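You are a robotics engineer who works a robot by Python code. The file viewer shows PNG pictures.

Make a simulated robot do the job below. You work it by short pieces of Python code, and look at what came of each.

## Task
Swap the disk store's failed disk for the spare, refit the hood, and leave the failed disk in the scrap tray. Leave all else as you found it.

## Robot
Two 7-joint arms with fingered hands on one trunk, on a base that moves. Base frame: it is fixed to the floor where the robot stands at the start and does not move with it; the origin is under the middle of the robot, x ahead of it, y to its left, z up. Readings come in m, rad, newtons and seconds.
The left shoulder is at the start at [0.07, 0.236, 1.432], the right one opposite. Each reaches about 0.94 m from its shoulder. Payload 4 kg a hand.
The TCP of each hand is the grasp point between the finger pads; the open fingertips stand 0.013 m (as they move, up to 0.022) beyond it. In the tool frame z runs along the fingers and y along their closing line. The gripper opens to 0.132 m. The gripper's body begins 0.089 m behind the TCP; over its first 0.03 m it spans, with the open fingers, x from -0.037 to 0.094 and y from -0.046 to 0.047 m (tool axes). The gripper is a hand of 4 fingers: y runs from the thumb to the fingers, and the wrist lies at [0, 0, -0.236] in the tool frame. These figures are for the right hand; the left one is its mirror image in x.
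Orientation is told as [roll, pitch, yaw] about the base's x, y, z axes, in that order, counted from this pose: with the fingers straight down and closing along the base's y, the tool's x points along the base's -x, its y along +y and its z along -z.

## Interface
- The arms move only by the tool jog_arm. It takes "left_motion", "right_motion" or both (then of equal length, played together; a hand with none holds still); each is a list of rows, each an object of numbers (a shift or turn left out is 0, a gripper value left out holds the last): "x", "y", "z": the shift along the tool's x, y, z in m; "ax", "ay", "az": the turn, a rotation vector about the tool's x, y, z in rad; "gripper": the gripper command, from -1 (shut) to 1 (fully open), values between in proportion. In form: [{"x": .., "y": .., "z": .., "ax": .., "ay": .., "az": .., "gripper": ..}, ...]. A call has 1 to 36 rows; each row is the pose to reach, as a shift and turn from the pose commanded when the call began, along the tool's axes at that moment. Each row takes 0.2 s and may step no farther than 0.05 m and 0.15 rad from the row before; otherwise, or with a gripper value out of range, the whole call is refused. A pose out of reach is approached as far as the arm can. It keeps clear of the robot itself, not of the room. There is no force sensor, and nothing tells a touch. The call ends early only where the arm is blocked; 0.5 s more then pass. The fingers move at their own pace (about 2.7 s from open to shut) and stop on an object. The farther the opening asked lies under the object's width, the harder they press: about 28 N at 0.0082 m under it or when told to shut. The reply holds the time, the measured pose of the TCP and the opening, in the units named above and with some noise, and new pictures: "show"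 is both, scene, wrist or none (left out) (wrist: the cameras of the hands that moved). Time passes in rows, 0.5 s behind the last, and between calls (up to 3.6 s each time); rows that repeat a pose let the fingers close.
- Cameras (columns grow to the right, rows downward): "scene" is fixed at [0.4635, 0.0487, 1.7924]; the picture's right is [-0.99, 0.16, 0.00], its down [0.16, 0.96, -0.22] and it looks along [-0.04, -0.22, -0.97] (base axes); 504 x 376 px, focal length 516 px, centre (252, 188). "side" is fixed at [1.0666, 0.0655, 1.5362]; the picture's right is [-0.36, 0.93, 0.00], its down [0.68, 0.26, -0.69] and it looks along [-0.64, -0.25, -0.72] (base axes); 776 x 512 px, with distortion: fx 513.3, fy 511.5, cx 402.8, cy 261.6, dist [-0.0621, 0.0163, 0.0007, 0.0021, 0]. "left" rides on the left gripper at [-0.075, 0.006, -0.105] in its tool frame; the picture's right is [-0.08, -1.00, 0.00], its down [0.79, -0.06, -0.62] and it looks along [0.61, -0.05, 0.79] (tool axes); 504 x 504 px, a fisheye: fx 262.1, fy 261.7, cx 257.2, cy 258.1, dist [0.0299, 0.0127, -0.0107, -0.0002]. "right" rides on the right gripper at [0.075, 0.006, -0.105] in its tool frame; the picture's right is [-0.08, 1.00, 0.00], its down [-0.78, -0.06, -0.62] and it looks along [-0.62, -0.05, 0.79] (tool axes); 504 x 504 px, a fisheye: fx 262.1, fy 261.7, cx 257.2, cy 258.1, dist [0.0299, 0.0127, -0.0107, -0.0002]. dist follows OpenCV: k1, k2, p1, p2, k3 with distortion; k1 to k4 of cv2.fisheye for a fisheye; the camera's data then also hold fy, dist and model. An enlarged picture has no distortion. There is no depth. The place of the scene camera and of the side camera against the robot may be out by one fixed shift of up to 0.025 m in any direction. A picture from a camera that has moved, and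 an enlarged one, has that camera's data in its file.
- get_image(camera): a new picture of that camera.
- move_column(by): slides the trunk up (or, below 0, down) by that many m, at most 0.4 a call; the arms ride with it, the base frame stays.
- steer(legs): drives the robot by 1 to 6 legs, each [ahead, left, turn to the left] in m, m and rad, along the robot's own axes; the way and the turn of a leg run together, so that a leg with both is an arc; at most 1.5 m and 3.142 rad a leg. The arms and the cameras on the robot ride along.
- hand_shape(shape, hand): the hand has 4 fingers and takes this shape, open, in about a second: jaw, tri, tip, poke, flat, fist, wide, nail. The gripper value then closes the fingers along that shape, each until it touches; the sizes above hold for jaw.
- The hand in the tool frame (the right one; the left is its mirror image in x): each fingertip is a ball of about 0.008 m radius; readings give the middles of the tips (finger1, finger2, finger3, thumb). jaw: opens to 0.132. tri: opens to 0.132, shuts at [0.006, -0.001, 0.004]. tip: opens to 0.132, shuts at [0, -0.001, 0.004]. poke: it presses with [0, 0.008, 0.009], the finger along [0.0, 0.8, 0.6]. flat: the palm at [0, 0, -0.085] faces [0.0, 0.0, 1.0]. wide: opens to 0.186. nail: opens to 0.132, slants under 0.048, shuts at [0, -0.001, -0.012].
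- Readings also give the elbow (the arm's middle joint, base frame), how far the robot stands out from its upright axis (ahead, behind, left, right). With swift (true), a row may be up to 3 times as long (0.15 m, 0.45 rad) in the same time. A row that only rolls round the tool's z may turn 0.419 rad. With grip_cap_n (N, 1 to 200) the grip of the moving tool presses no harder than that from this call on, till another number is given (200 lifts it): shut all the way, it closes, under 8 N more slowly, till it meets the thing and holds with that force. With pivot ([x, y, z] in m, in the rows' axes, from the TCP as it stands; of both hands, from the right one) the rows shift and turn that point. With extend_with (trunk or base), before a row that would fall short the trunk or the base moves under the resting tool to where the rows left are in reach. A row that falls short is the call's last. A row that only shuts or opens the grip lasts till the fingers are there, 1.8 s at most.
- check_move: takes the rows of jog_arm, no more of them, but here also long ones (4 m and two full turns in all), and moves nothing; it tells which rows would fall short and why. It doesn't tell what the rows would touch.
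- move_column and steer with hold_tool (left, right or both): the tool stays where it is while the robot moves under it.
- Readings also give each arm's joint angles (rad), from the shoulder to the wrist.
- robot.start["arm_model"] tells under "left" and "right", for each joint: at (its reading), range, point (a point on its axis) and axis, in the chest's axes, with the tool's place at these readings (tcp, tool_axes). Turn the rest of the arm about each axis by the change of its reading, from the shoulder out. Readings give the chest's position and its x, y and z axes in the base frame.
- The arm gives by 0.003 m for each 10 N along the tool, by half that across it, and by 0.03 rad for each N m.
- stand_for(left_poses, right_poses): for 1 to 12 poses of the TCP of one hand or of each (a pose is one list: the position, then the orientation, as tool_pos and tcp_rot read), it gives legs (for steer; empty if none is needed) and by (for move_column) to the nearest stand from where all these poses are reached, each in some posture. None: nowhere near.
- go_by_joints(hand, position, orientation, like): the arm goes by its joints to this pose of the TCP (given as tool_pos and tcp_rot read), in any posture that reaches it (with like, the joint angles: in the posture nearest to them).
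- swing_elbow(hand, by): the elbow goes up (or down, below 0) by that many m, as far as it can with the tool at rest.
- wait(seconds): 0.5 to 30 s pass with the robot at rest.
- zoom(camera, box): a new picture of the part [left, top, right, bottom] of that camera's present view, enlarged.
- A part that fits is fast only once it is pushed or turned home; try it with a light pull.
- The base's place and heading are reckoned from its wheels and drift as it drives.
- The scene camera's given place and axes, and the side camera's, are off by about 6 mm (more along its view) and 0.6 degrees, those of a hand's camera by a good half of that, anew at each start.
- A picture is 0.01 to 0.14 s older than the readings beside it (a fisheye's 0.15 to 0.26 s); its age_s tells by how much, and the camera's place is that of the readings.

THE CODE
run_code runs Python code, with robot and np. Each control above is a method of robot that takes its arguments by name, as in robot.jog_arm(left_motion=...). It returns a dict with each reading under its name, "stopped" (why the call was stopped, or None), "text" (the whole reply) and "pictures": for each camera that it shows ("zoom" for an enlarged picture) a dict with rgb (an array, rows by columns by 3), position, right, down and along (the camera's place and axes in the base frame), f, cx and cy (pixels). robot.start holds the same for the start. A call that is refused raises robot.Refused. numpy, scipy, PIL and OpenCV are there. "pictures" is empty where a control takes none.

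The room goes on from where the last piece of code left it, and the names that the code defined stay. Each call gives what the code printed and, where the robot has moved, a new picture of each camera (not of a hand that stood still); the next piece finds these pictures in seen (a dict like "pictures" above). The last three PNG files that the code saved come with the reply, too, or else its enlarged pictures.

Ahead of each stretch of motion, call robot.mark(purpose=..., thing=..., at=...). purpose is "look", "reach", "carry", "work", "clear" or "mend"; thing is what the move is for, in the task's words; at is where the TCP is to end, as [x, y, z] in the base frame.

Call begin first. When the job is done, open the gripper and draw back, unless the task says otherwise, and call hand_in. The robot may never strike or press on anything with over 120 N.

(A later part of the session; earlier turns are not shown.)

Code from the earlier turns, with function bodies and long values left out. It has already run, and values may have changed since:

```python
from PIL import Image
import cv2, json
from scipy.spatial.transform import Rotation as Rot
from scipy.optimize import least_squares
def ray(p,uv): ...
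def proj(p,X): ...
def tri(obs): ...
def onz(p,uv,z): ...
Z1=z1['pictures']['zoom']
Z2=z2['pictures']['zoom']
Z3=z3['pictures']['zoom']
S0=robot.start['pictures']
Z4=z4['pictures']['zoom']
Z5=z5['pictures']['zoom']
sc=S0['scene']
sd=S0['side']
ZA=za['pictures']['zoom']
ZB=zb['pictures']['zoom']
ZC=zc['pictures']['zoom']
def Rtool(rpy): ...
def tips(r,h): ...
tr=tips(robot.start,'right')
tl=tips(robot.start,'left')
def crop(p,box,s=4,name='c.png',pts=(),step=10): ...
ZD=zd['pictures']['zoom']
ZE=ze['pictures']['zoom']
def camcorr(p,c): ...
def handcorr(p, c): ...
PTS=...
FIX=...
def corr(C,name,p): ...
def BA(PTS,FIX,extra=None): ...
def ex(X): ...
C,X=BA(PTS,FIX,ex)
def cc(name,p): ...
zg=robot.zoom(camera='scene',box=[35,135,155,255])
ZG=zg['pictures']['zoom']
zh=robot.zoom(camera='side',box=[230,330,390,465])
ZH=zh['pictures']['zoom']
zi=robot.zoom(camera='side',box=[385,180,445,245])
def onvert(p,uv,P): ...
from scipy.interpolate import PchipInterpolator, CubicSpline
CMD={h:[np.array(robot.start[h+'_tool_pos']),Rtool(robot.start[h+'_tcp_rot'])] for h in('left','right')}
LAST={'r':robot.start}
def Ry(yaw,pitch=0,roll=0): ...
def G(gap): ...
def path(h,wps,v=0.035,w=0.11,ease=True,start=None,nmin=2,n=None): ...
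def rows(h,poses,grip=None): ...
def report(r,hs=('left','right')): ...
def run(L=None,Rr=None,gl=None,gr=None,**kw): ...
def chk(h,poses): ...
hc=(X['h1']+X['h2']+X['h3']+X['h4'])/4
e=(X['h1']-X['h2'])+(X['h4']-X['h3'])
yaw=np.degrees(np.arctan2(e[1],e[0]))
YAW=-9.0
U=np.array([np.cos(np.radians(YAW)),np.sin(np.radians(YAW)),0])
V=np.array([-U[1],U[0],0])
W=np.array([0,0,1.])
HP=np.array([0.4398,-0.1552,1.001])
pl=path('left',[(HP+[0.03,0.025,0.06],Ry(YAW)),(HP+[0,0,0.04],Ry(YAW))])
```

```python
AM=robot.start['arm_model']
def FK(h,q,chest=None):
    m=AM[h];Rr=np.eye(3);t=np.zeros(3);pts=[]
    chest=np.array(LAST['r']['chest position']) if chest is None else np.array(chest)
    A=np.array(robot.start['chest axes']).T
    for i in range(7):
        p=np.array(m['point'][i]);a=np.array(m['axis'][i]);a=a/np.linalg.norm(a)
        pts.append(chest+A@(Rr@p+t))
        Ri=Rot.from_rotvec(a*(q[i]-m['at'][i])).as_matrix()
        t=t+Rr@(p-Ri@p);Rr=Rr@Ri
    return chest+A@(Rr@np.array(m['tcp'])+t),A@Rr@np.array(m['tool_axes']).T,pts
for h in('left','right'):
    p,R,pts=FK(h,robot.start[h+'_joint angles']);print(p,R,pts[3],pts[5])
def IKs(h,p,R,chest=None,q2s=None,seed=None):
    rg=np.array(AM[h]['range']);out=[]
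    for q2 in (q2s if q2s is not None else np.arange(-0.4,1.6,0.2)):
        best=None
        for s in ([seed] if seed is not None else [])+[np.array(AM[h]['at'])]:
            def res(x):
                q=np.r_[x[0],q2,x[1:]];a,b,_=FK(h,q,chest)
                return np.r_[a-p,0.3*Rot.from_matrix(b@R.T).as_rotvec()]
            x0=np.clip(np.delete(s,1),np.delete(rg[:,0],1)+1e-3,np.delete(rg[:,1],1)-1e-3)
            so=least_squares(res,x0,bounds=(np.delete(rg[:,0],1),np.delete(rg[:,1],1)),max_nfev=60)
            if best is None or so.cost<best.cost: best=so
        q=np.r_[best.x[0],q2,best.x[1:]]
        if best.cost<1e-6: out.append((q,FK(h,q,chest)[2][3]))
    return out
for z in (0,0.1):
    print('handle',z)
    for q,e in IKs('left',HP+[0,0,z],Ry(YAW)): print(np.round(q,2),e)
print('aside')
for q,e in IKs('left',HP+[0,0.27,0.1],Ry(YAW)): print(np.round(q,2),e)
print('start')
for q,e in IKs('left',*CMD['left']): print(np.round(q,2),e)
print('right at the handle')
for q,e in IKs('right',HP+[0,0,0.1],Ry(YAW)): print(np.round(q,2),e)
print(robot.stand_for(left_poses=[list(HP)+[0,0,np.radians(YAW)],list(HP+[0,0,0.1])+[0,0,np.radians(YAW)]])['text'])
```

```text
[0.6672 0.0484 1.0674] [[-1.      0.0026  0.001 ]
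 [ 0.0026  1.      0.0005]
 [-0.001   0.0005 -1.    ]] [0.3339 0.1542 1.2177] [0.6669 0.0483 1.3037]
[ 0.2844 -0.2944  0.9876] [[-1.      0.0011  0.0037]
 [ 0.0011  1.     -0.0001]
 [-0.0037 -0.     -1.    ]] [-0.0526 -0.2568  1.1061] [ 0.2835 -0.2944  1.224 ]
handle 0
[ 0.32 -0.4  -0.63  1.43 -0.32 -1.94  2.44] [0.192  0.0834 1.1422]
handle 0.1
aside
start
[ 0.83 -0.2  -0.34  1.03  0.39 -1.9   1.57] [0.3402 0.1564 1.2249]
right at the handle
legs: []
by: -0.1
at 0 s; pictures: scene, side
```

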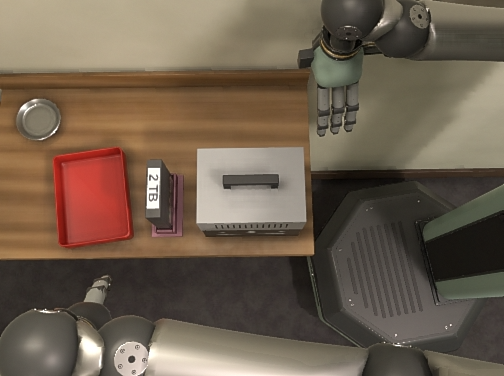

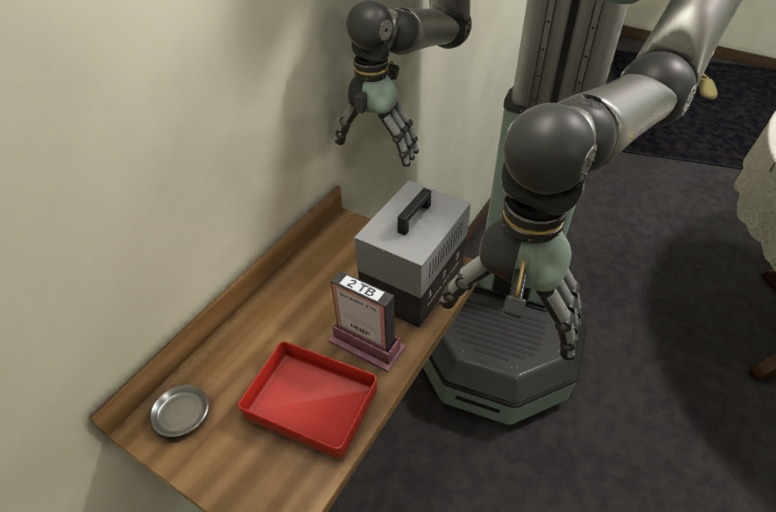

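```python
import time
_c={}
def FKf(h,q,chest):
    if h not in _c:
        m=AM[h];ax=[np.array(a)/np.linalg.norm(a) for a in m['axis']]
        Ks=[np.array([[0,-a[2],a[1]],[a[2],0,-a[0]],[-a[1],a[0],0]]) for a in ax]
        _c[h]=(np.array(m['point']),np.array(ax),Ks,[K@K for K in Ks],np.array(m['at']),np.array(m['tcp']),np.array(m['tool_axes']).T)
    Pn,ax,K,K2,at,tcp,TA=_c[h]
    Rr=np.array(robot.start['chest axes']).T.copy();t=np.array(chest,float);pts=np.zeros((7,3));axs=np.zeros((7,3))
    for i in range(7):
        pts[i]=Rr@Pn[i]+t;axs[i]=Rr@ax[i];d=q[i]-at[i]
        Ri=np.eye(3)+np.sin(d)*K[i]+(1-np.cos(d))*K2[i]
        t=t+Rr@(Pn[i]-Ri@Pn[i]);Rr=Rr@Ri
    return Rr@tcp+t,Rr@TA,pts,axs
def IK1(h,p,R,q,chest,it=60,lim=True):
    rg=np.array(AM[h]['range']);q=np.array(q,float)
    for _ in range(it):
        a,b,pts,axs=FKf(h,q,chest)
        e=np.r_[p-a,0.3*cv2.Rodrigues(R@b.T)[0].ravel()]
        if np.linalg.norm(e)<2e-4: return q,True
        J=np.vstack([np.cross(axs,a-pts).T,0.3*axs.T])
        dq=J.T@np.linalg.solve(J@J.T+1e-4*np.eye(6),e)
        bad=((q>=rg[:,1]-1e-6)&(dq>0))|((q<=rg[:,0]+1e-6)&(dq<0))
        if bad.any():
            J[:,bad]=0;dq=J.T@np.linalg.solve(J@J.T+1e-4*np.eye(6),e)
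        n=np.abs(dq).max()
        q=np.clip(q+dq*min(1,0.4/max(n,1e-9)),rg[:,0],rg[:,1])
    return q,False
def wallgap(P): return (P[1]-(-0.405-0.1506*(P[0]-0.277)))*0.989
def allIK(h,p,R,dz=0,n=60,show=6,ch=None):
    rg=np.array(AM[h]['range']);rs=np.random.RandomState(0);out=[]
    chest=np.array(LAST['r']['chest position'] if ch is None else ch)+[0,0,dz]
    for _ in range(n):
        q,ok=IK1(h,np.array(p),R,rg[:,0]+rs.rand(7)*(rg[:,1]-rg[:,0]),chest)
        if ok: out.append((q,FKf(h,q,chest)[2][3]))
    out.sort(key=lambda s:s[1][2])
    if show:
        for i in sorted(set(np.linspace(0,len(out)-1,show).astype(int))) if out else []:
            print('   ',np.round(out[i][0],2),np.round(out[i][1],3),'wall',round(wallgap(out[i][1]),3))
    return out
t0=time.time()
for nm,h,p,R in [('L handle','left',HP,Ry(YAW)),('L handle up','left',HP+[0,0,.1],Ry(YAW)),('L aside','left',HP+[0,.27,.1],Ry(YAW)),('L start','left',*CMD['left']),
  ('R disk','right',HP+[0,0,-.07],Ry(YAW)),('R disk up','right',HP+[0,0,.05],Ry(YAW)),('R disk up2','right',HP+[0,0,.1],Ry(YAW)),('R spare','right',[0.6025,-0.181,0.93],Ry(YAW)),('R spare up','right',[0.6025,-0.181,1.09],Ry(YAW))]:
    print(nm);allIK(h,p,R)
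print(time.time()-t0)
```

```text
L handle
    [ 0.36 -0.34 -0.77  1.44  0.05 -1.93  2.2 ] [0.204 0.098 1.14 ] wall 0.487
    [ 0.4  -0.32 -0.86  1.43  0.3  -1.94  2.03] [0.215 0.105 1.142] wall 0.495
    [ 0.42 -0.31 -0.9   1.42  0.41 -1.95  1.96] [0.22  0.107 1.144] wall 0.498
    [ 1.36 -0.25 -1.69  1.18 -1.43 -0.17 -1.86] [0.391 0.118 1.358] wall 0.534
    [ 1.57 -0.3  -1.98  1.27 -1.18  0.12 -1.7 ] [0.394 0.105 1.418] wall 0.522
    [ 1.78 -0.4  -2.25  1.36 -0.85  0.33 -1.48] [0.378 0.078 1.476] wall 0.492
L handle up
    [ 1.62 -0.24 -1.68  1.33 -1.46  0.07 -1.73] [0.401 0.124 1.444] wall 0.541
    [ 1.62 -0.24 -1.69  1.33 -1.46  0.08 -1.73] [0.401 0.123 1.444] wall 0.541
    [ 1.81 -0.27 -1.91  1.41 -1.21  0.29 -1.61] [0.391 0.115 1.498] wall 0.531
    [ 1.85 -0.28 -1.96  1.42 -1.15  0.33 -1.58] [0.387 0.112 1.51 ] wall 0.527
    [ 2.02 -0.35 -2.15  1.49 -0.86  0.48 -1.41] [0.364 0.092 1.555] wall 0.505
    [ 2.12 -0.4  -2.26  1.52 -0.67  0.54 -1.31] [0.346 0.078 1.576] wall 0.488
L aside
    [ 1.63  0.55 -1.69  2.03 -1.46  0.   -1.82] [0.383 0.39  1.445] wall 0.802
    [ 1.64  0.54 -1.72  2.03 -1.45  0.01 -1.81] [0.383 0.389 1.45 ] wall 0.801
    [ 1.73  0.53 -1.83  2.04 -1.35  0.05 -1.8 ] [0.383 0.385 1.475] wall 0.797
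    [ 1.76  0.52 -1.86  2.05 -1.33  0.06 -1.79] [0.383 0.384 1.481] wall 0.796
    [ 1.84  0.5  -1.96  2.06 -1.23  0.09 -1.77] [0.381 0.377 1.505] wall 0.789
    [ 2.14  0.32 -2.36  2.09 -0.82  0.21 -1.67] [0.366 0.324 1.595] wall 0.734
L start
    [ 0.8  -0.23 -0.18  1.06 -0.06 -1.89  1.92] [0.335 0.152 1.22 ] wall 0.56
    [ 0.82 -0.25 -0.07  1.03 -0.37 -1.9   2.15] [0.337 0.148 1.224] wall 0.555
    [ 1.04 -0.25  0.2   0.61 -1.32 -1.88  2.98] [0.378 0.157 1.288] wall 0.571
    [ 1.51 -0.14 -1.71  0.39 -1.47  0.1  -2.6 ] [0.41  0.157 1.407] wall 0.575
    [ 1.57 -0.11 -1.94  0.55 -1.37  0.31 -2.46] [0.413 0.169 1.42 ] wall 0.588
    [ 1.81 -0.14 -2.57  0.94 -0.75  0.75 -1.86] [0.409 0.172 1.488] wall 0.59
R disk
    [-0.01  0.02 -0.24  1.9   0.07 -1.89 -1.24] [ 0.099 -0.236  1.084] wall 0.14
    [-0.01 -0.16  0.    1.89 -0.51 -1.91 -0.94] [ 0.097 -0.179  1.088] wall 0.197
    [ 0.06 -0.36  0.26  1.83 -1.04 -1.99 -0.67] [ 0.119 -0.12   1.106] wall 0.258
    [ 1.02  0.62 -1.43  1.77 -1.46 -0.47  1.25] [ 0.33  -0.412  1.278] wall 0.001
    [ 1.21  0.62 -1.7   1.8  -1.3  -0.36  1.31] [ 0.352 -0.411  1.323] wall 0.005
    [ 1.46  0.55 -2.06  1.83 -1.06 -0.22  1.41] [ 0.378 -0.393  1.384] wall 0.027
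R disk up
    [ 1.47  0.66 -1.66  2.01 -1.47 -0.14  1.51] [ 0.363 -0.423  1.398] wall -0.005
    [ 1.48  0.66 -1.67  2.01 -1.46 -0.14  1.51] [ 0.363 -0.423  1.401] wall -0.005
    [ 1.55  0.65 -1.77  2.02 -1.39 -0.11  1.52] [ 0.366 -0.421  1.42 ] wall -0.003
    [ 1.59  0.64 -1.83  2.03 -1.34 -0.09  1.53] [ 0.367 -0.419  1.431] wall -0.0
    [ 1.76  0.59 -2.04  2.04 -1.18 -0.02  1.57] [ 0.372 -0.406  1.474] wall 0.013
    [ 1.99  0.44 -2.37  2.07 -0.87  0.07  1.65] [ 0.375 -0.365  1.544] wall 0.054
R disk up2
    [ 1.64  0.66 -1.71  2.07 -1.46 -0.    1.56] [ 0.363 -0.425  1.446] wall -0.007
    [ 1.66  0.66 -1.73  2.07 -1.44  0.01  1.57] [ 0.363 -0.424  1.451] wall -0.006
    [ 1.7   0.65 -1.79  2.08 -1.4   0.02  1.57] [ 0.363 -0.423  1.463] wall -0.004
    [ 1.73  0.65 -1.82  2.08 -1.37  0.03  1.58] [ 0.363 -0.421  1.469] wall -0.003
    [ 1.83  0.63 -1.95  2.09 -1.27  0.07  1.6 ] [ 0.363 -0.415  1.496] wall 0.003
    [ 2.07  0.51 -2.27  2.12 -0.98  0.15  1.66] [ 0.358 -0.383  1.564] wall 0.034
R spare
    [ 0.44 -0.05 -0.06  1.32 -0.12 -1.76 -1.22] [ 0.246 -0.216  1.131] wall 0.183
    [ 0.51 -0.09  0.16  1.2  -0.9  -1.78 -0.62] [ 0.268 -0.208  1.145] wall 0.194
    [ 0.63 -0.03 -0.42  1.02  1.39 -1.8  -2.43] [ 0.298 -0.212  1.168] wall 0.194
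    [ 1.07  0.37 -1.19  0.99 -1.45 -0.48  0.65] [ 0.37  -0.335  1.281] wall 0.083
    [ 1.37  0.38 -1.85  1.11 -1.17 -0.02  0.91] [ 0.396 -0.337  1.355] wall 0.085
    [ 1.64  0.23 -2.48  1.25 -0.72  0.32  1.29] [ 0.414 -0.296  1.432] wall 0.129
R spare up
    [ 1.59  0.48 -1.69  1.34 -1.47  0.04  1.01] [ 0.393 -0.368  1.433] wall 0.054
    [ 1.59  0.48 -1.69  1.34 -1.47  0.04  1.01] [ 0.393 -0.368  1.433] wall 0.054
    [ 1.6   0.48 -1.71  1.34 -1.45  0.06  1.02] [ 0.393 -0.368  1.437] wall 0.054
    [ 1.6   0.48 -1.72  1.34 -1.45  0.06  1.02] [ 0.393 -0.368  1.437] wall 0.054
    [ 1.79  0.44 -2.04  1.41 -1.22  0.25  1.13] [ 0.393 -0.357  1.487] wall 0.065
    [ 2.03  0.27 -2.52  1.51 -0.77  0.49  1.38] [ 0.387 -0.31   1.558] wall 0.11
6.8509228229522705
at 0 s; pictures: none, as the robot has not moved
```

```python
Lc=cc('left',S0['left']);Sd=cc('side',sd);Rc=cc('right',S0['right'])
for nm,uv in [('chair leg',(197,55)),('chair leg2',(168,47)),('base front L',(232,195)),('base front R',(285,196)),('base left',(203,235)),('cloth',(55,275)),('rug',(150,370))]:
    print(nm,onz(Lc,uv,0),onz(Lc,uv,0.45),onz(Lc,uv,0.75))
for nm,uv in [('foot',(756,374)),('cloth',(737,190)),('cloth2',(760,262)),('base',(510,425)),('base2',(575,395)),('base3',(437,390))]:
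    print(nm,onz(Sd,uv,0),onz(Sd,uv,0.5))
# finger joints of the right hand from the side view
def onx(p,uv,x):
    o,d=ray(p,uv);return o+d*(x-o[0])/d[0]
for uv in [(403,242),(457,341),(483,408),(496,441)]: print(onx(cc('side',ZB),uv,0.309+(0.01 if uv[1] in(341,408) else 0))-CMD['right'][0])
for uv in [(237,268),(220,320),(224,348)]: print(onx(cc('side',ZB),uv,0.2858+(0.01 if uv[1]<340 else 0))-CMD['right'][0])
robot.zoom(camera='left',box=[0,0,300,300]);robot.zoom(camera='left',box=[0,204,300,504]);robot.zoom(camera='right',box=[304,100,504,420])
```

```text
chair leg [0.8553 0.3155 0.    ] [0.8138 0.2149 0.45  ] [0.7861 0.1479 0.75  ]
chair leg2 [0.8959 0.44   0.    ] [0.8388 0.2916 0.45  ] [0.8008 0.1927 0.75  ]
base front L [0.2134 0.1417 0.    ] [0.4184 0.1079 0.45  ] [0.5551 0.0853 0.75  ]
base front R [ 0.2299 -0.1155  0.    ] [ 0.4286 -0.0506  0.45  ] [ 0.561  -0.0073  0.75  ]
base left [-0.0319  0.2921  0.    ] [0.2673 0.2005 0.45  ] [0.4668 0.1395 0.75  ]
cloth [-0.4554  1.482   0.    ] [0.0064 0.9335 0.45  ] [0.3143 0.5678 0.75  ]
rug [-1.7038  0.9598  0.    ] [-0.7626  0.6118  0.45  ] [-0.1351  0.3798  0.75  ]
foot [-0.2724  0.8943  0.    ] [0.1582 0.6275 0.5   ]
cloth [-1.4102  0.8989  0.    ] [-0.6134  0.6306  0.5   ]
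cloth2 [-0.8945  0.96    0.    ] [-0.2636  0.672   0.5   ]
base [0.2285 0.1159 0.    ] [0.498  0.0995 0.5   ]
base2 [0.0422 0.297  0.    ] [0.3717 0.2224 0.5   ]
base3 [ 0.1928 -0.1454  0.    ] [ 0.4738 -0.0777  0.5   ]
[0.0232 0.0291 0.088 ]
[0.0332 0.0578 0.0518]
[0.0332 0.07   0.0204]
[ 0.0232  0.0724 -0.003 ]
[ 0.01   -0.0595  0.0487]
[ 0.01   -0.0709  0.019 ]
[ 0.     -0.0758 -0.0033]
at 0 s; pictures: 021_zoom.png, 022_zoom.png, 023_zoom.png
```

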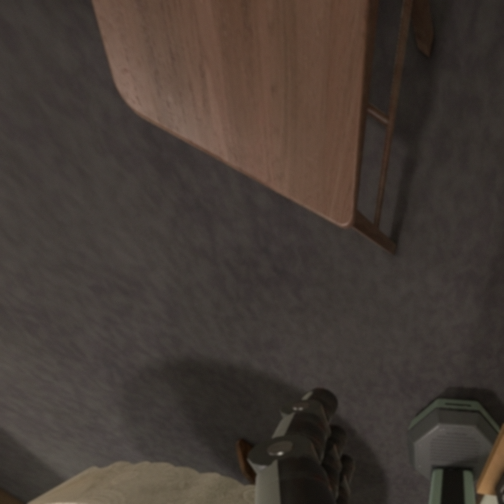

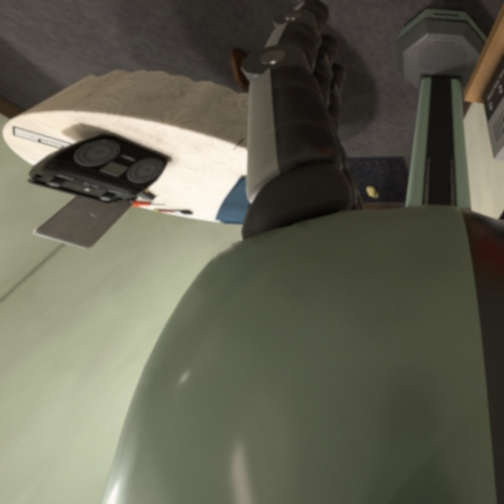

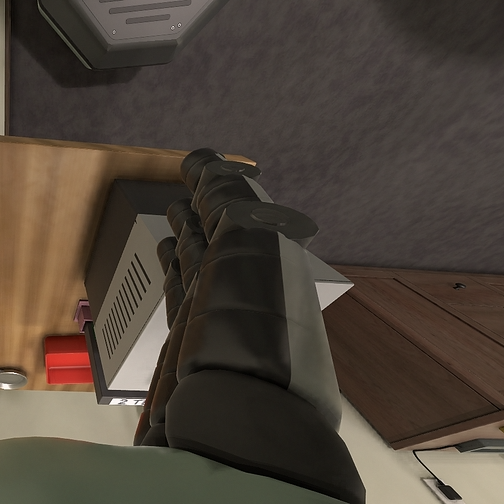

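```python
def Rp(pitch,yaw=YAW):  # fingers pitched forward by 'pitch' degrees
    return Ry(yaw,-pitch)
print(Rp(25)[:,2])
O=np.array([0.4397,-0.1553,0])
def T(u,v,z): return O+u*U+v*V+z*W
def uvz(P): P=np.array(P)-O;return np.array([P@U,P@V,P[2]])
print({k:uvz(v) for k,v in X.items()})
q0=np.array(robot.start['right_joint angles']);ch=np.array(robot.start['chest position'])
for nm,p in [('handle',T(0,0,1.0)),('handle up',T(0,0,1.09)),('park up',T(0.05,-0.16,1.09)),('park',T(0.05,-0.16,0.912)),('b3',T(-0.052,0,0.93)),('b3 mid',T(-0.052,0,1.03)),('b3 up',T(-0.052,0,1.10)),('b1 up',T(0.052,0,1.10)),('spare',T(0.165,0,0.93)),('spare up',T(0.165,0,1.1))]:
    s=nm
    for pitch in (10,15,20,25,30,35):
        q,ok=IK1('right',p,Rp(pitch),[0,0.05,0,2,0,-1.7,-1.5],ch)
        e=FKf('right',q,ch)[2][3]
        s+=f' | {pitch}: '+(f'q6 {q[5]:.2f} q4 {q[3]:.2f} w {wallgap(e):.2f}' if ok else 'no')
    print(s)
```

```text
[ 0.4174 -0.0661 -0.9063]
{'sA': array([ 0.1777, -0.0501,  0.953 ]), 'sB': array([ 0.1526, -0.0502,  0.9527]), 'sC': array([0.1519, 0.0499, 0.953 ]), 'sD': array([0.1771, 0.05  , 0.9529]), 'h1': array([ 0.0898, -0.0636,  0.9687]), 'h2': array([-0.0901, -0.0638,  0.9689]), 'h3': array([-0.0896,  0.0637,  0.9685]), 'h4': array([0.0895, 0.0633, 0.9689]), 'b4': array([0.0883, 0.0624, 0.8056]), 'p1': array([0.1937, 0.0608, 0.8037]), 'p2': array([0.1343, 0.061 , 0.8037]), 'p3': array([ 0.1942, -0.0621,  0.8037]), 'p4': array([ 0.1339, -0.0629,  0.8036]), 'ha': array([ 0.0449, -0.0077,  1.0041]), 'hb': array([0.0449, 0.0081, 1.0048]), 'hc': array([-0.0444, -0.0073,  1.0056]), 'hd': array([-0.0444,  0.0074,  1.0059]), 'dish': array([ 0.4297, -0.1815,  0.8134])}
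handle | 10: q6 -1.93 q4 2.14 w 0.11 | 15: q6 -1.84 q4 2.19 w 0.09 | 20: q6 -1.75 q4 2.23 w 0.06 | 25: q6 -1.67 q4 2.25 w 0.02 | 30: q6 -1.59 q4 2.28 w -0.03 | 35: q6 -1.54 q4 2.29 w -0.07
handle up | 10: no | 15: no | 20: no | 25: q6 -1.95 q4 2.40 w 0.07 | 30: q6 -1.87 q4 2.43 w 0.04 | 35: q6 -1.79 q4 2.46 w -0.00
park up | 10: no | 15: no | 20: q6 -1.99 q4 2.31 w 0.14 | 25: q6 -1.88 q4 2.36 w 0.14 | 30: q6 -1.77 q4 2.40 w 0.15 | 35: q6 -1.64 q4 2.43 w 0.16
park | 10: q6 -1.66 q4 1.90 w 0.14 | 15: q6 -1.56 q4 1.95 w 0.15 | 20: q6 -1.45 q4 1.99 w 0.15 | 25: q6 -1.33 q4 2.02 w 0.16 | 30: q6 -1.21 q4 2.03 w 0.17 | 35: q6 -1.08 q4 2.04 w 0.16
b3 | 10: q6 -1.72 q4 2.13 w 0.07 | 15: q6 -1.63 q4 2.16 w 0.04 | 20: q6 -1.55 q4 2.19 w -0.01 | 25: q6 -1.48 q4 2.20 w -0.05 | 30: q6 -1.45 q4 2.20 w -0.08 | 35: q6 -1.49 q4 2.17 w -0.03
b3 mid | 10: no | 15: q6 -1.94 q4 2.37 w 0.07 | 20: q6 -1.85 q4 2.40 w 0.04 | 25: q6 -1.77 q4 2.43 w 0.00 | 30: q6 -1.71 q4 2.44 w -0.04 | 35: q6 -1.67 q4 2.45 w -0.07
b3 up | 10: no | 15: no | 20: no | 25: no | 30: no | 35: no
b1 up | 10: no | 15: no | 20: no | 25: q6 -1.95 q4 2.28 w 0.09 | 30: q6 -1.86 q4 2.32 w 0.07 | 35: q6 -1.78 q4 2.35 w 0.03
spare | 10: q6 -1.63 q4 1.48 w 0.16 | 15: q6 -1.56 q4 1.55 w 0.15 | 20: q6 -1.48 q4 1.61 w 0.13 | 25: q6 -1.40 q4 1.65 w 0.11 | 30: q6 -1.31 q4 1.69 w 0.09 | 35: q6 -1.22 q4 1.71 w 0.07
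spare up | 10: no | 15: q6 -1.99 q4 1.80 w 0.16 | 20: q6 -1.92 q4 1.87 w 0.15 | 25: q6 -1.84 q4 1.93 w 0.13 | 30: q6 -1.76 q4 1.98 w 0.11 | 35: q6 -1.67 q4 2.02 w 0.09
at 0 s; pictures: none, as the robot has not moved
```

```python
ch2=ch+[-0.08,0.15,0]
for nm,p in [('handle',T(0,0,1.0)),('handle up',T(0,0,1.09)),('park up',T(0.0,-0.16,1.09)),('park',T(0.0,-0.16,0.912)),('b3',T(-0.052,0,0.93)),('b3 up',T(-0.052,0,1.10)),('b1 up',T(0.052,0,1.10)),('spare',T(0.165,0,0.93)),('spare up',T(0.165,0,1.1))]:
    s=nm
    for pitch in (15,20,25,30):
        q,ok=IK1('right',p,Rp(pitch),[0,0.05,0,2,0,-1.7,-1.5],ch2)
        e=FKf('right',q,ch2)[2][3]
        s+=f' | {pitch}: '+(f'q6 {q[5]:.2f} q4 {q[3]:.2f} q2 {q[1]:.2f} w {wallgap(e):.2f}' if ok else 'no')
    print(s)
robot.mark(purpose='reach',thing='hood',at=[float(v) for v in T(0,0,1.0)])
r=robot.steer(legs=[[-0.08,0.15,0]])
print(r['text'])
def sync(r):
    LAST['r']=r
    for h in('left','right'): CMD[h]=[np.array(r[h+'_tool_pos']),Rtool(r[h+'_tcp_rot'])]
sync(r)
```

```text
handle | 15: q6 -1.80 q4 1.97 q2 0.02 w 0.27 | 20: q6 -1.70 q4 2.02 q2 0.01 w 0.27 | 25: q6 -1.59 q4 2.07 q2 0.00 w 0.27 | 30: q6 -1.48 q4 2.10 q2 -0.01 w 0.27
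handle up | 15: no | 20: q6 -1.96 q4 2.15 q2 0.03 w 0.27 | 25: q6 -1.86 q4 2.20 q2 0.03 w 0.27 | 30: q6 -1.75 q4 2.24 q2 0.02 w 0.27
park up | 15: no | 20: q6 -1.96 q4 2.04 q2 0.01 w 0.27 | 25: q6 -1.89 q4 2.09 q2 -0.05 w 0.29 | 30: q6 -1.80 q4 2.13 q2 -0.13 w 0.32
park | 15: q6 -1.56 q4 1.69 q2 -0.04 w 0.28 | 20: q6 -1.48 q4 1.74 q2 -0.11 w 0.30 | 25: q6 -1.40 q4 1.78 q2 -0.20 w 0.33 | 30: q6 -1.32 q4 1.80 q2 -0.27 w 0.35
b3 | 15: q6 -1.61 q4 1.99 q2 -0.01 w 0.27 | 20: q6 -1.50 q4 2.03 q2 -0.02 w 0.27 | 25: q6 -1.38 q4 2.06 q2 -0.03 w 0.27 | 30: q6 -1.26 q4 2.08 q2 -0.03 w 0.27
b3 up | 15: no | 20: no | 25: q6 -1.92 q4 2.37 q2 0.02 w 0.27 | 30: q6 -1.80 q4 2.41 q2 0.02 w 0.26
b1 up | 15: no | 20: q6 -1.94 q4 1.98 q2 0.05 w 0.27 | 25: q6 -1.85 q4 2.04 q2 0.04 w 0.27 | 30: q6 -1.75 q4 2.09 q2 0.04 w 0.27
spare | 15: q6 -1.43 q4 1.18 q2 0.07 w 0.27 | 20: q6 -1.36 q4 1.27 q2 0.06 w 0.27 | 25: q6 -1.28 q4 1.33 q2 0.05 w 0.27 | 30: q6 -1.19 q4 1.39 q2 0.05 w 0.27
spare up | 15: q6 -1.84 q4 1.46 q2 0.09 w 0.27 | 20: q6 -1.78 q4 1.55 q2 0.09 w 0.27 | 25: q6 -1.71 q4 1.62 q2 0.08 w 0.27 | 30: q6 -1.63 q4 1.68 q2 0.07 w 0.27
clock: 2.0
left_tool_pos: [0.5903, 0.1996, 1.0658]
left_tcp_rot: [-0.001, 0.002, -0.002]
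left_finger_gap: 0.1317
left_shape: jaw
left_fingertips: [[-0.0229, 0.0738, 0.0051], [0.0002, 0.0732, 0.0054], [0.0235, 0.0746, 0.005], [-0.0005, -0.0764, 0.0039]]
left_joint angles: [0.799, -0.216, -0.234, 1.077, 0.063, -1.899, 1.827]
left_elbow: [0.2535, 0.3033, 1.2173]
right_tool_pos: [0.2056, -0.144, 0.9873]
right_tcp_rot: [0.0, 0.002, 0.0]
right_finger_gap: 0.1317
right_shape: jaw
right_fingertips: [[0.023, 0.0742, 0.005], [-0.0001, 0.0743, 0.0052], [-0.0234, 0.0736, 0.0046], [0.001, -0.0756, 0.0041]]
right_joint angles: [-0.452, 0.051, 0.124, 2.435, 0.243, -2.0, -1.883]
right_elbow: [-0.1318, -0.1069, 1.1072]
trunk travel left (down, up): [-0.911, 0.029]
robot x, y, heading: [-0.0761, 0.1506, 0.002]
stands out: [0.769, 0.288, 0.305, 0.381]
chest position: [-0.0771, 0.1496, 1.4321]
chest axes: [[1.0, 0.0005, -0.0018], [-0.0005, 1.0, -0.0005], [0.0018, 0.0005, 1.0]]
at 2 s; pictures: scene, right, left, side
```

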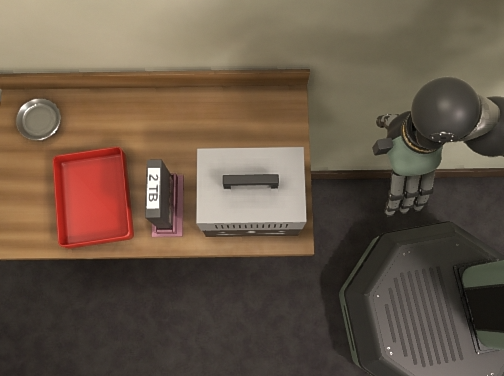

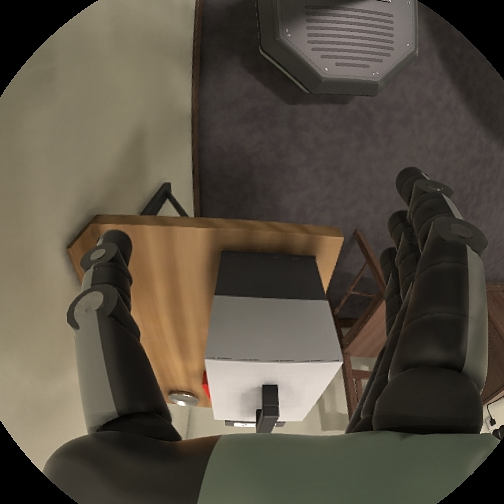

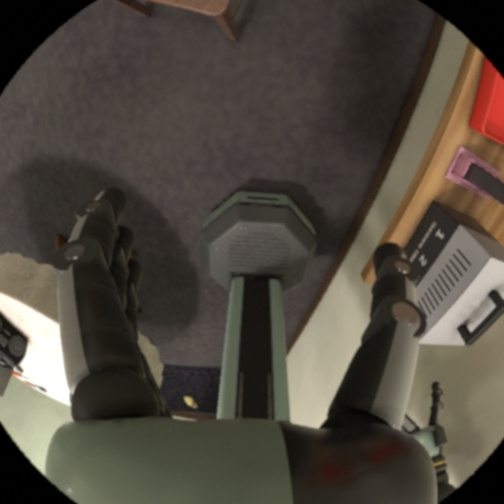

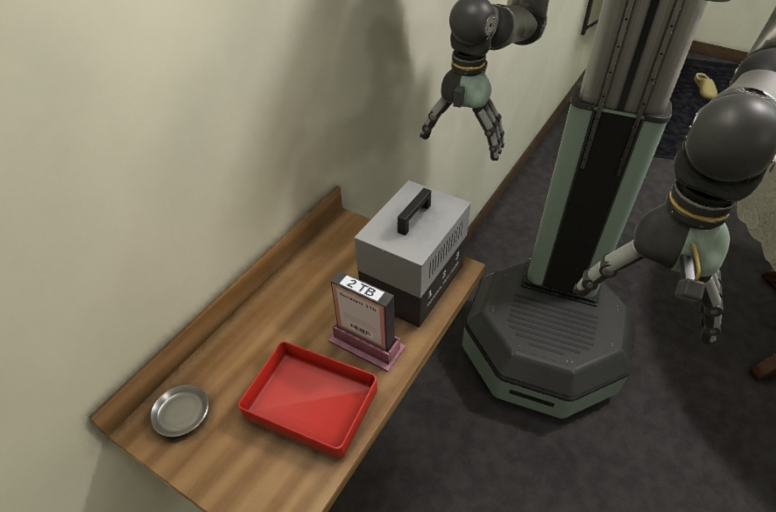

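```python
def boxedges(u0,u1,v0,v1,z0,z1,F=None):
    F=F or T
    c=[[[F(u,v,z) for z in(z0,z1)] for v in(v0,v1)] for u in(u0,u1)];E=[]
    for i in(0,1):
        for j in(0,1): E+=[(c[i][j][0],c[i][j][1]),(c[i][0][j],c[i][1][j]),(c[0][i][j],c[1][i][j])]
    return E
def overlay(p,E,name,pts=(),s=2,col=(0,255,0)):
    im=cv2.resize(p['rgb'],None,fx=s,fy=s,interpolation=cv2.INTER_CUBIC).copy()
    for a,b in E:
        q=np.array([(proj(p,a+(b-a)*t)+0.5)*s-0.5 for t in np.linspace(0,1,8)])
        if np.abs(q).max()<2e4: cv2.polylines(im,[np.round(q*8).astype(np.int32)],False,col,1,cv2.LINE_AA,3)
    for P in pts:
        q=(proj(p,P)+0.5)*s-0.5
        if np.abs(q).max()<2e4: cv2.circle(im,(int(round(q[0])),int(round(q[1]))),3,(255,0,255),-1)
    Image.fromarray(im).save(name)
def Z(cam,box): return robot.zoom(camera=cam,box=[int(b) for b in box])['pictures']['zoom']
HOODE=boxedges(-.09,.09,-.0635,.0635,0.889,0.9688)+boxedges(-.045,.045,-.008,.008,0.993,1.005)
R1=Z('right',[190,240,370,440]);L1=Z('left',[390,130,504,360]);SD1=Z('side',[410,70,530,170]);SC1=Z('scene',[360,100,450,225])
r1=LAST['r'];tr1=tips(r1,'right')
overlay(cc('right',R1),HOODE,'a.png');overlay(cc('side',SD1),[],'b.png',tr1,s=1);overlay(cc('scene',SC1),[],'c.png',tr1)
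```

```text
at 2 s; pictures: a.png, b.png, c.png
```

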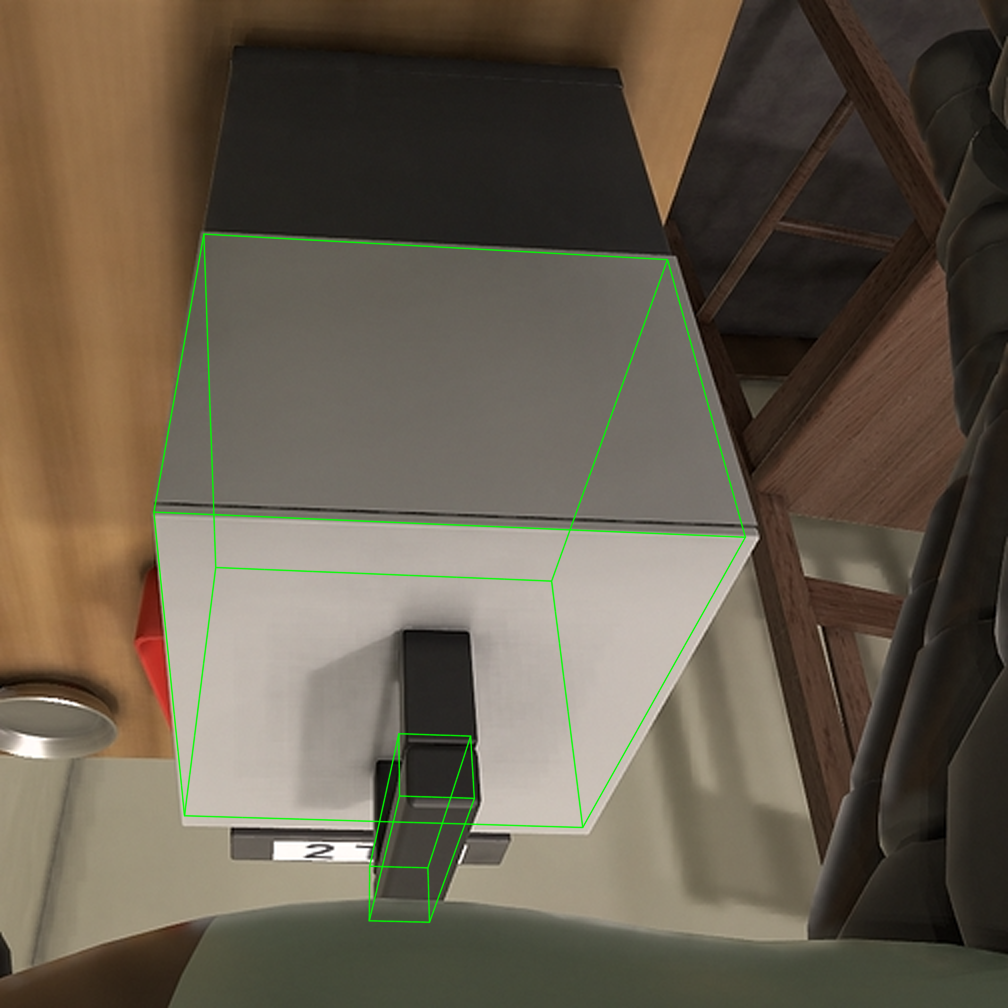

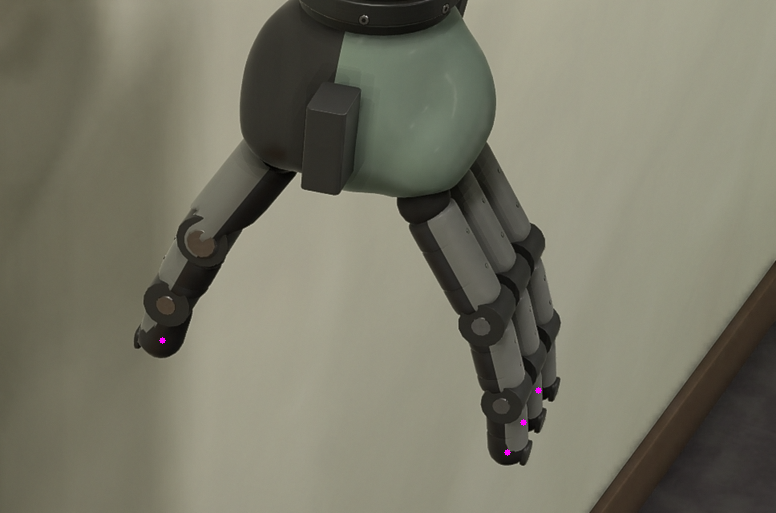

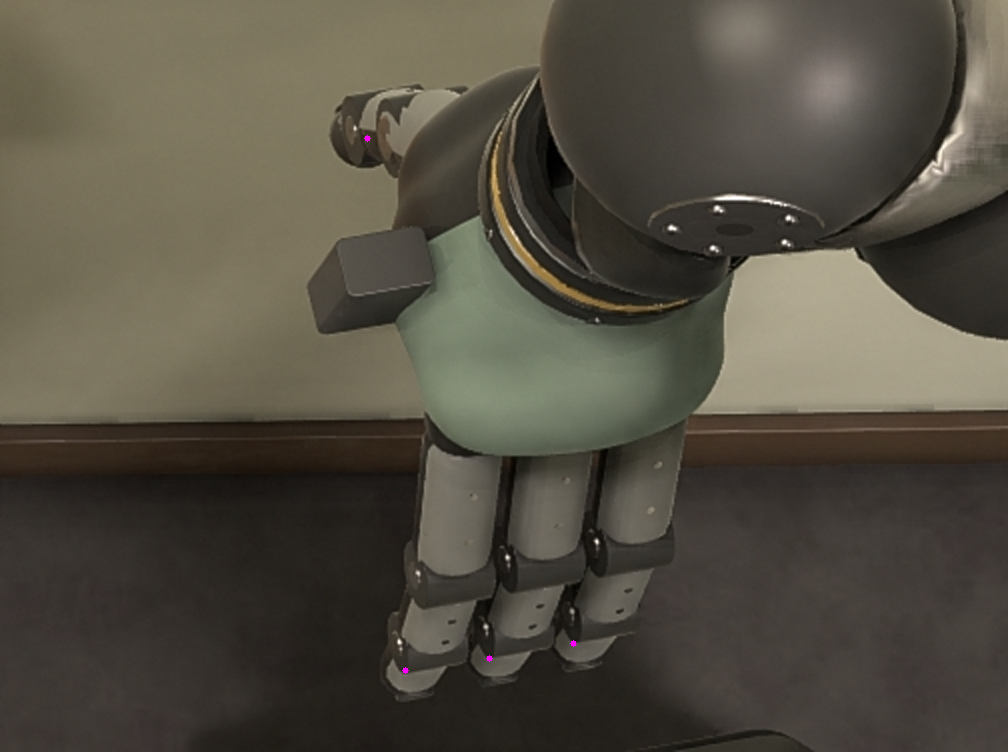

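```python
def h2(x,y,s=2): return ((x+.5)/s-.5,(y+.5)/s-.5)
for n,uv in dict(h2=(154,513),h3=(759,538),h1=(182,825),h4=(589,834),sB=(230,828),sA=(232,859),sC=(510,835),sD=(503,864)).items():
    PTS[n].append(('right',R1,h2(*uv),1.5))
PTS['hc'].append(('right',R1,h2(404,806),2));PTS['hd'].append(('right',R1,h2(481,807),2))
FIX=FIX[:-1]+[(tr1[3],'side',SD1,(162,338),3),(tr1[2],'side',SD1,(507,446),3),(tr1[2],'scene',SC1,h2(409,673),3),(tr1[1],'scene',SC1,h2(494,660),3),(tr1[0],'scene',SC1,h2(579,645),3),(tr1[3],'scene',SC1,h2(361,134),3)]
C,X=BA(PTS,FIX,ex)
print({k:uvz(v) for k,v in X.items()})
```

```text
sA [ 0.606  -0.2351  0.9503] [('scene', [-0.7, -0.7]), ('side', [0.1, 1.9]), ('left', [-0.3, 2.0]), ('right', [0.3, -0.0]), ('right', [0.1, -1.7])]
sB [ 0.581  -0.2312  0.9497] [('scene', [0.5, -0.4]), ('side', [-0.4, -1.2]), ('left', [1.4, -1.1]), ('right', [2.6, -0.9]), ('right', [0.7, 1.0])]
sC [ 0.5963 -0.1317  0.9501] [('scene', [0.3, -0.1]), ('side', [0.4, 0.6]), ('left', [-0.1, 0.1]), ('right', [-0.5, 1.2])]
sD [ 0.6214 -0.1353  0.9506] [('scene', [-0.1, 0.5]), ('side', [0.8, 0.4]), ('left', [0.9, 0.7]), ('right', [-1.6, -0.9])]
h1 [ 0.5169 -0.2339  0.9668] [('scene', [-0.3, -0.6]), ('side', [-0.1, -1.3]), ('left', [-0.1, -0.9]), ('right', [4.0, 1.6]), ('right', [0.1, -1.3])]
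h2 [ 0.3397 -0.2048  0.9669] [('scene', [0.5, 0.6]), ('side', [-0.9, 0.4]), ('right', [-0.3, 0.1])]
h3 [ 0.3605 -0.0789  0.9667] [('scene', [-0.3, 1.2]), ('side', [0.0, -2.2]), ('left', [0.1, 0.5]), ('right', [-1.2, -0.3])]
h4 [ 0.5369 -0.1081  0.9671] [('scene', [0.3, 0.4]), ('side', [-0.3, 0.4]), ('right', [-0.7, -0.5])]
b4 [ 0.5362 -0.1092  0.8029] [('scene', [0.8, -0.1]), ('side', [-1.3, 0.3]), ('left', [-1.5, -1.0])]
p1 [ 0.6401 -0.1277  0.801 ] [('scene', [0.1, 0.1]), ('side', [-0.1, -0.1]), ('left', [-0.0, -0.2])]
p2 [ 0.5814 -0.118   0.801 ] [('scene', [0.1, -0.3]), ('side', [0.1, -0.5]), ('left', [-0.5, -1.7])]
p3 [ 0.621  -0.2494  0.801 ] [('side', [0.0, 0.4]), ('left', [-0.6, 0.6]), ('right', [-0.7, 1.0])]
p4 [ 0.5614 -0.2403  0.8009] [('scene', [0.5, 0.1]), ('right', [-0.2, 1.5])]
ha [ 0.4814 -0.1712  1.0022] [('scene', [0.1, 0.3]), ('side', [-0.4, -0.1])]
hb [ 0.4839 -0.1556  1.0029] [('scene', [0.0, 0.0]), ('side', [-0.0, -0.0])]
hc [ 0.3935 -0.1569  1.0036] [('scene', [-0.1, -1.0]), ('side', [-0.3, 0.0]), ('right', [1.0, -0.2])]
hd [ 0.3957 -0.1417  1.0037] [('scene', [0.2, 0.3]), ('side', [0.8, 0.6]), ('right', [-0.9, 0.3])]
dish [ 0.8352 -0.4061  0.8102] [('scene', [-0.1, -0.1]), ('side', [0.2, 0.1])]
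fix scene [-2.2 -1.2]
fix scene [-2.  -1.2]
fix scene [-2.6 -2.4]
fix side [2.9 2.2]
fix side [ 2.  -0.3]
fix side [ 0.9 -3.3]
fix side [ 1.9 -1.6]
fix side [ 0.4 -0.8]
fix side [0.8 2.6]
fix scene [-1.5 -1.3]
fix scene [-1.5 -0.9]
fix scene [-1.9 -1. ]
fix scene [2.6 0.9]
{'scene': array([ 0.0056, -0.0029,  0.0071, -0.0085, -0.0025, -0.0096]), 'side': array([-0.0017, -0.0008,  0.0195, -0.0012,  0.0038,  0.0027]), 'left': array([-0.0001, -0.0038, -0.0028,  0.0057, -0.003 , -0.0041]), 'right': array([-0.0021,  0.0017,  0.0085,  0.0018, -0.0012,  0.0048])}
{'sA': array([ 0.1768, -0.0528,  0.9503]), 'sB': array([ 0.1515, -0.0528,  0.9497]), 'sC': array([0.1509, 0.0478, 0.9501]), 'sD': array([0.1764, 0.0481, 0.9506]), 'h1': array([ 0.0886, -0.0656,  0.9668]), 'h2': array([-0.0911, -0.0646,  0.9669]), 'h3': array([-0.0901,  0.0631,  0.9667]), 'h4': array([0.0886, 0.0618, 0.9671]), 'b4': array([0.0881, 0.0606, 0.8029]), 'p1': array([0.1936, 0.0586, 0.801 ]), 'p2': array([0.1341, 0.059 , 0.801 ]), 'p3': array([ 0.1938, -0.0645,  0.801 ]), 'p4': array([ 0.1335, -0.065 ,  0.8009]), 'ha': array([ 0.0437, -0.0092,  1.0022]), 'hb': array([0.0437, 0.0066, 1.0029]), 'hc': array([-0.0454, -0.0088,  1.0036]), 'hd': array([-0.0456,  0.0066,  1.0037]), 'dish': array([ 0.4299, -0.1859,  0.8102])}
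at 2 s; pictures: none, as the robot has not moved
```

```python
O=np.array([0.4386,-0.1564,0])
r=robot.hand_shape(shape='tip',hand='right');LAST['r']=r;print(r['right_fingertips'],r['right_finger_gap'])
RH=Rp(25)
tipH=T(0,0,0.9955)
PH=tipH-RH[:,2]*0.008
pre=PH-RH[:,2]*0.028
pr=path('right',[(T(-0.12,0,1.015),Rp(16,-5)),(pre,RH)],v=0.03)
print(len(pr))
c=chk('right',pr+[(PH,RH),(PH+[0,0,0.09],RH),(PH+[0,0,0.09]-0.16*V,RH),(PH+[0,0,-0.088]-0.16*V,RH)])
if 'short' not in c['text']:
    r=run(Rr=pr,gr=G(0.042))
```

```text
[[0.0227, 0.0996, -0.0108], [-0.0001, 0.0743, 0.0052], [-0.0229, 0.0999, -0.0114], [-0.0003, -0.0768, 0.0035]] 0.1318
10
right hand would fall short: row 14 (row 14: the arm would meet the robot's body; short by 0.028 m and 0.0 rad; another posture of the arm reaches the last pose; with extend_with the robot looks for a place from which the rows are in reach)
right fingertips at the last pose, as now bent (base frame): [[0.401, -0.212, 0.915], [0.424, -0.242, 0.91], [0.442, -0.218, 0.935], [0.4, -0.39, 0.911]]
at 3 s; pictures: scene, side
```

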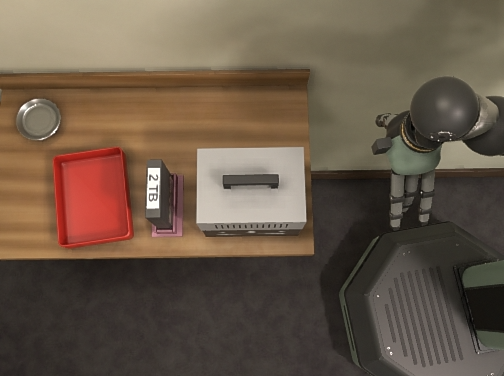

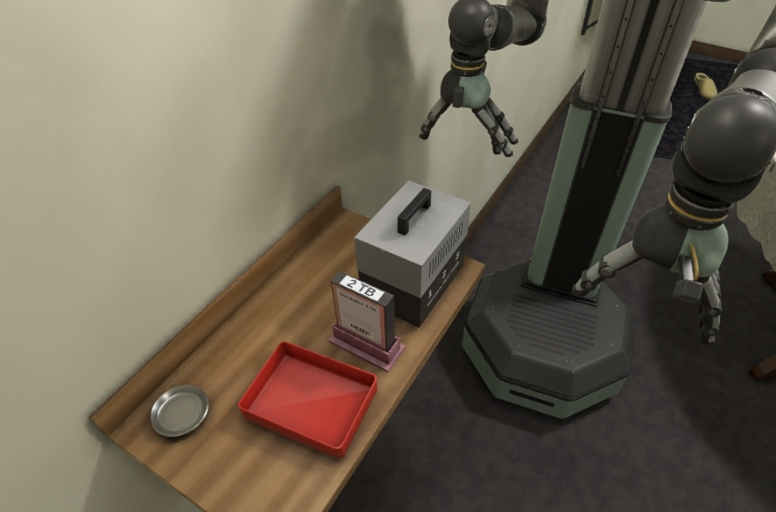

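```python
def chk2(h,poses):
    r=robot.check_move(**{h+'_motion':rows(h,poses)});return r['text'].split('\n')[0][:200]
for pitch in (21,23,25):
  for du,dv in ((0,-0.155),(0.05,-0.155),(0.1,-0.155),(0.15,-0.155)):
    R_=Rp(pitch);P_=tipH-R_[:,2]*0.008
    print(pitch,du,chk2('right',pr[:6]+[(P_,R_),(P_+[0,0,0.09],R_),(P_+[0,0,0.09]+dv*V+du*U,R_),(P_+[0,0,-0.088]+dv*V+du*U,R_)]))
```

```text
21 0 every row is in reach
21 0.05 every row is in reach
21 0.1 every row is in reach
21 0.15 every row is in reach
23 0 every row is in reach
23 0.05 every row is in reach
23 0.1 every row is in reach
23 0.15 every row is in reach
25 0 right hand would fall short: row 10 (row 10: the arm would meet the robot's body; short by 0.031 m and 0.0 rad; another posture of the arm reaches the last pose; with extend_with the robot looks for a
25 0.05 every row is in reach
25 0.1 every row is in reach
25 0.15 every row is in reach
at 3 s; pictures: scene, side
```

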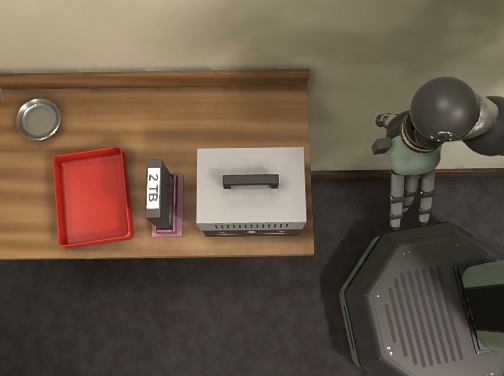

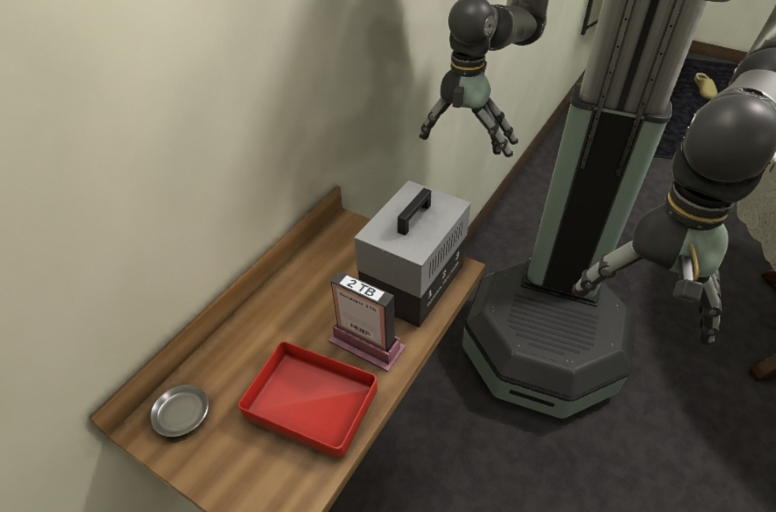

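```python
RH=Rp(23)
PH=tipH-RH[:,2]*0.008
pre=PH-RH[:,2]*0.026
pr=path('right',[(T(-0.12,0,1.015),Rp(15,-5)),(pre,RH)],v=0.03)
r=run(Rr=pr,gr=G(0.042))
r=robot.wait(seconds=0.5);report(r,['right'])
R2=Z('right',[150,150,370,370]);SD2=Z('side',[365,140,475,240]);SC2=Z('scene',[205,135,305,225])
tr2=tips(r,'right');print([uvz(t) for t in tr2])
HOODE=boxedges(-.09,.09,-.0645,.0645,0.887,0.967)+boxedges(-.045,.045,-.008,.008,0.991,1.003)
overlay(cc('right',R2),HOODE,'a.png',tr2);overlay(cc('side',SD2),HOODE,'b.png',tr2,s=1);overlay(cc('scene',SC2),HOODE,'c.png',tr2)
```

```text
t 6.1 stopped None chest [-0.0744, 0.1493, 1.4317]
right pos [0.4238, -0.1539, 1.026] rot [0.002, -0.402, -0.159] gap 0.0427 err [-0.0017  0.0004 -0.0008] [ 0.0017 -0.0009 -0.0011] 
   elbow [0.0109, -0.1138, 1.0843] q [-0.037, 0.075, 0.063, 2.154, 0.23, -1.723, -1.679] 
   tips [[0.0233, 0.1031, -0.0126], [0.0005, 0.0288, 0.0053], [-0.0235, 0.1033, -0.0129], [-0.0002, -0.0302, 0.0028]]
t 6.6 stopped None chest [-0.0743, 0.1493, 1.4317]
right pos [0.4239, -0.154, 1.026] rot [0.0, -0.402, -0.159] gap 0.0427 err [-0.0016  0.0003 -0.0008] [-0.0001 -0.0006 -0.0019] 
   elbow [0.0109, -0.1138, 1.0843] q [-0.037, 0.075, 0.063, 2.152, 0.23, -1.723, -1.679] 
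   tips [[0.0233, 0.1031, -0.0126], [0.0005, 0.0288, 0.0053], [-0.0235, 0.1033, -0.0129], [-0.0002, -0.0302, 0.0028]]
[array([-0.0411,  0.1032,  1.0285]), array([-0.0132,  0.0289,  1.0209]), array([0.0019, 0.1033, 1.0471]), array([-0.0137, -0.0301,  1.0235])]
at 7 s; pictures: scene, right, side, a.png, b.png, c.png
```

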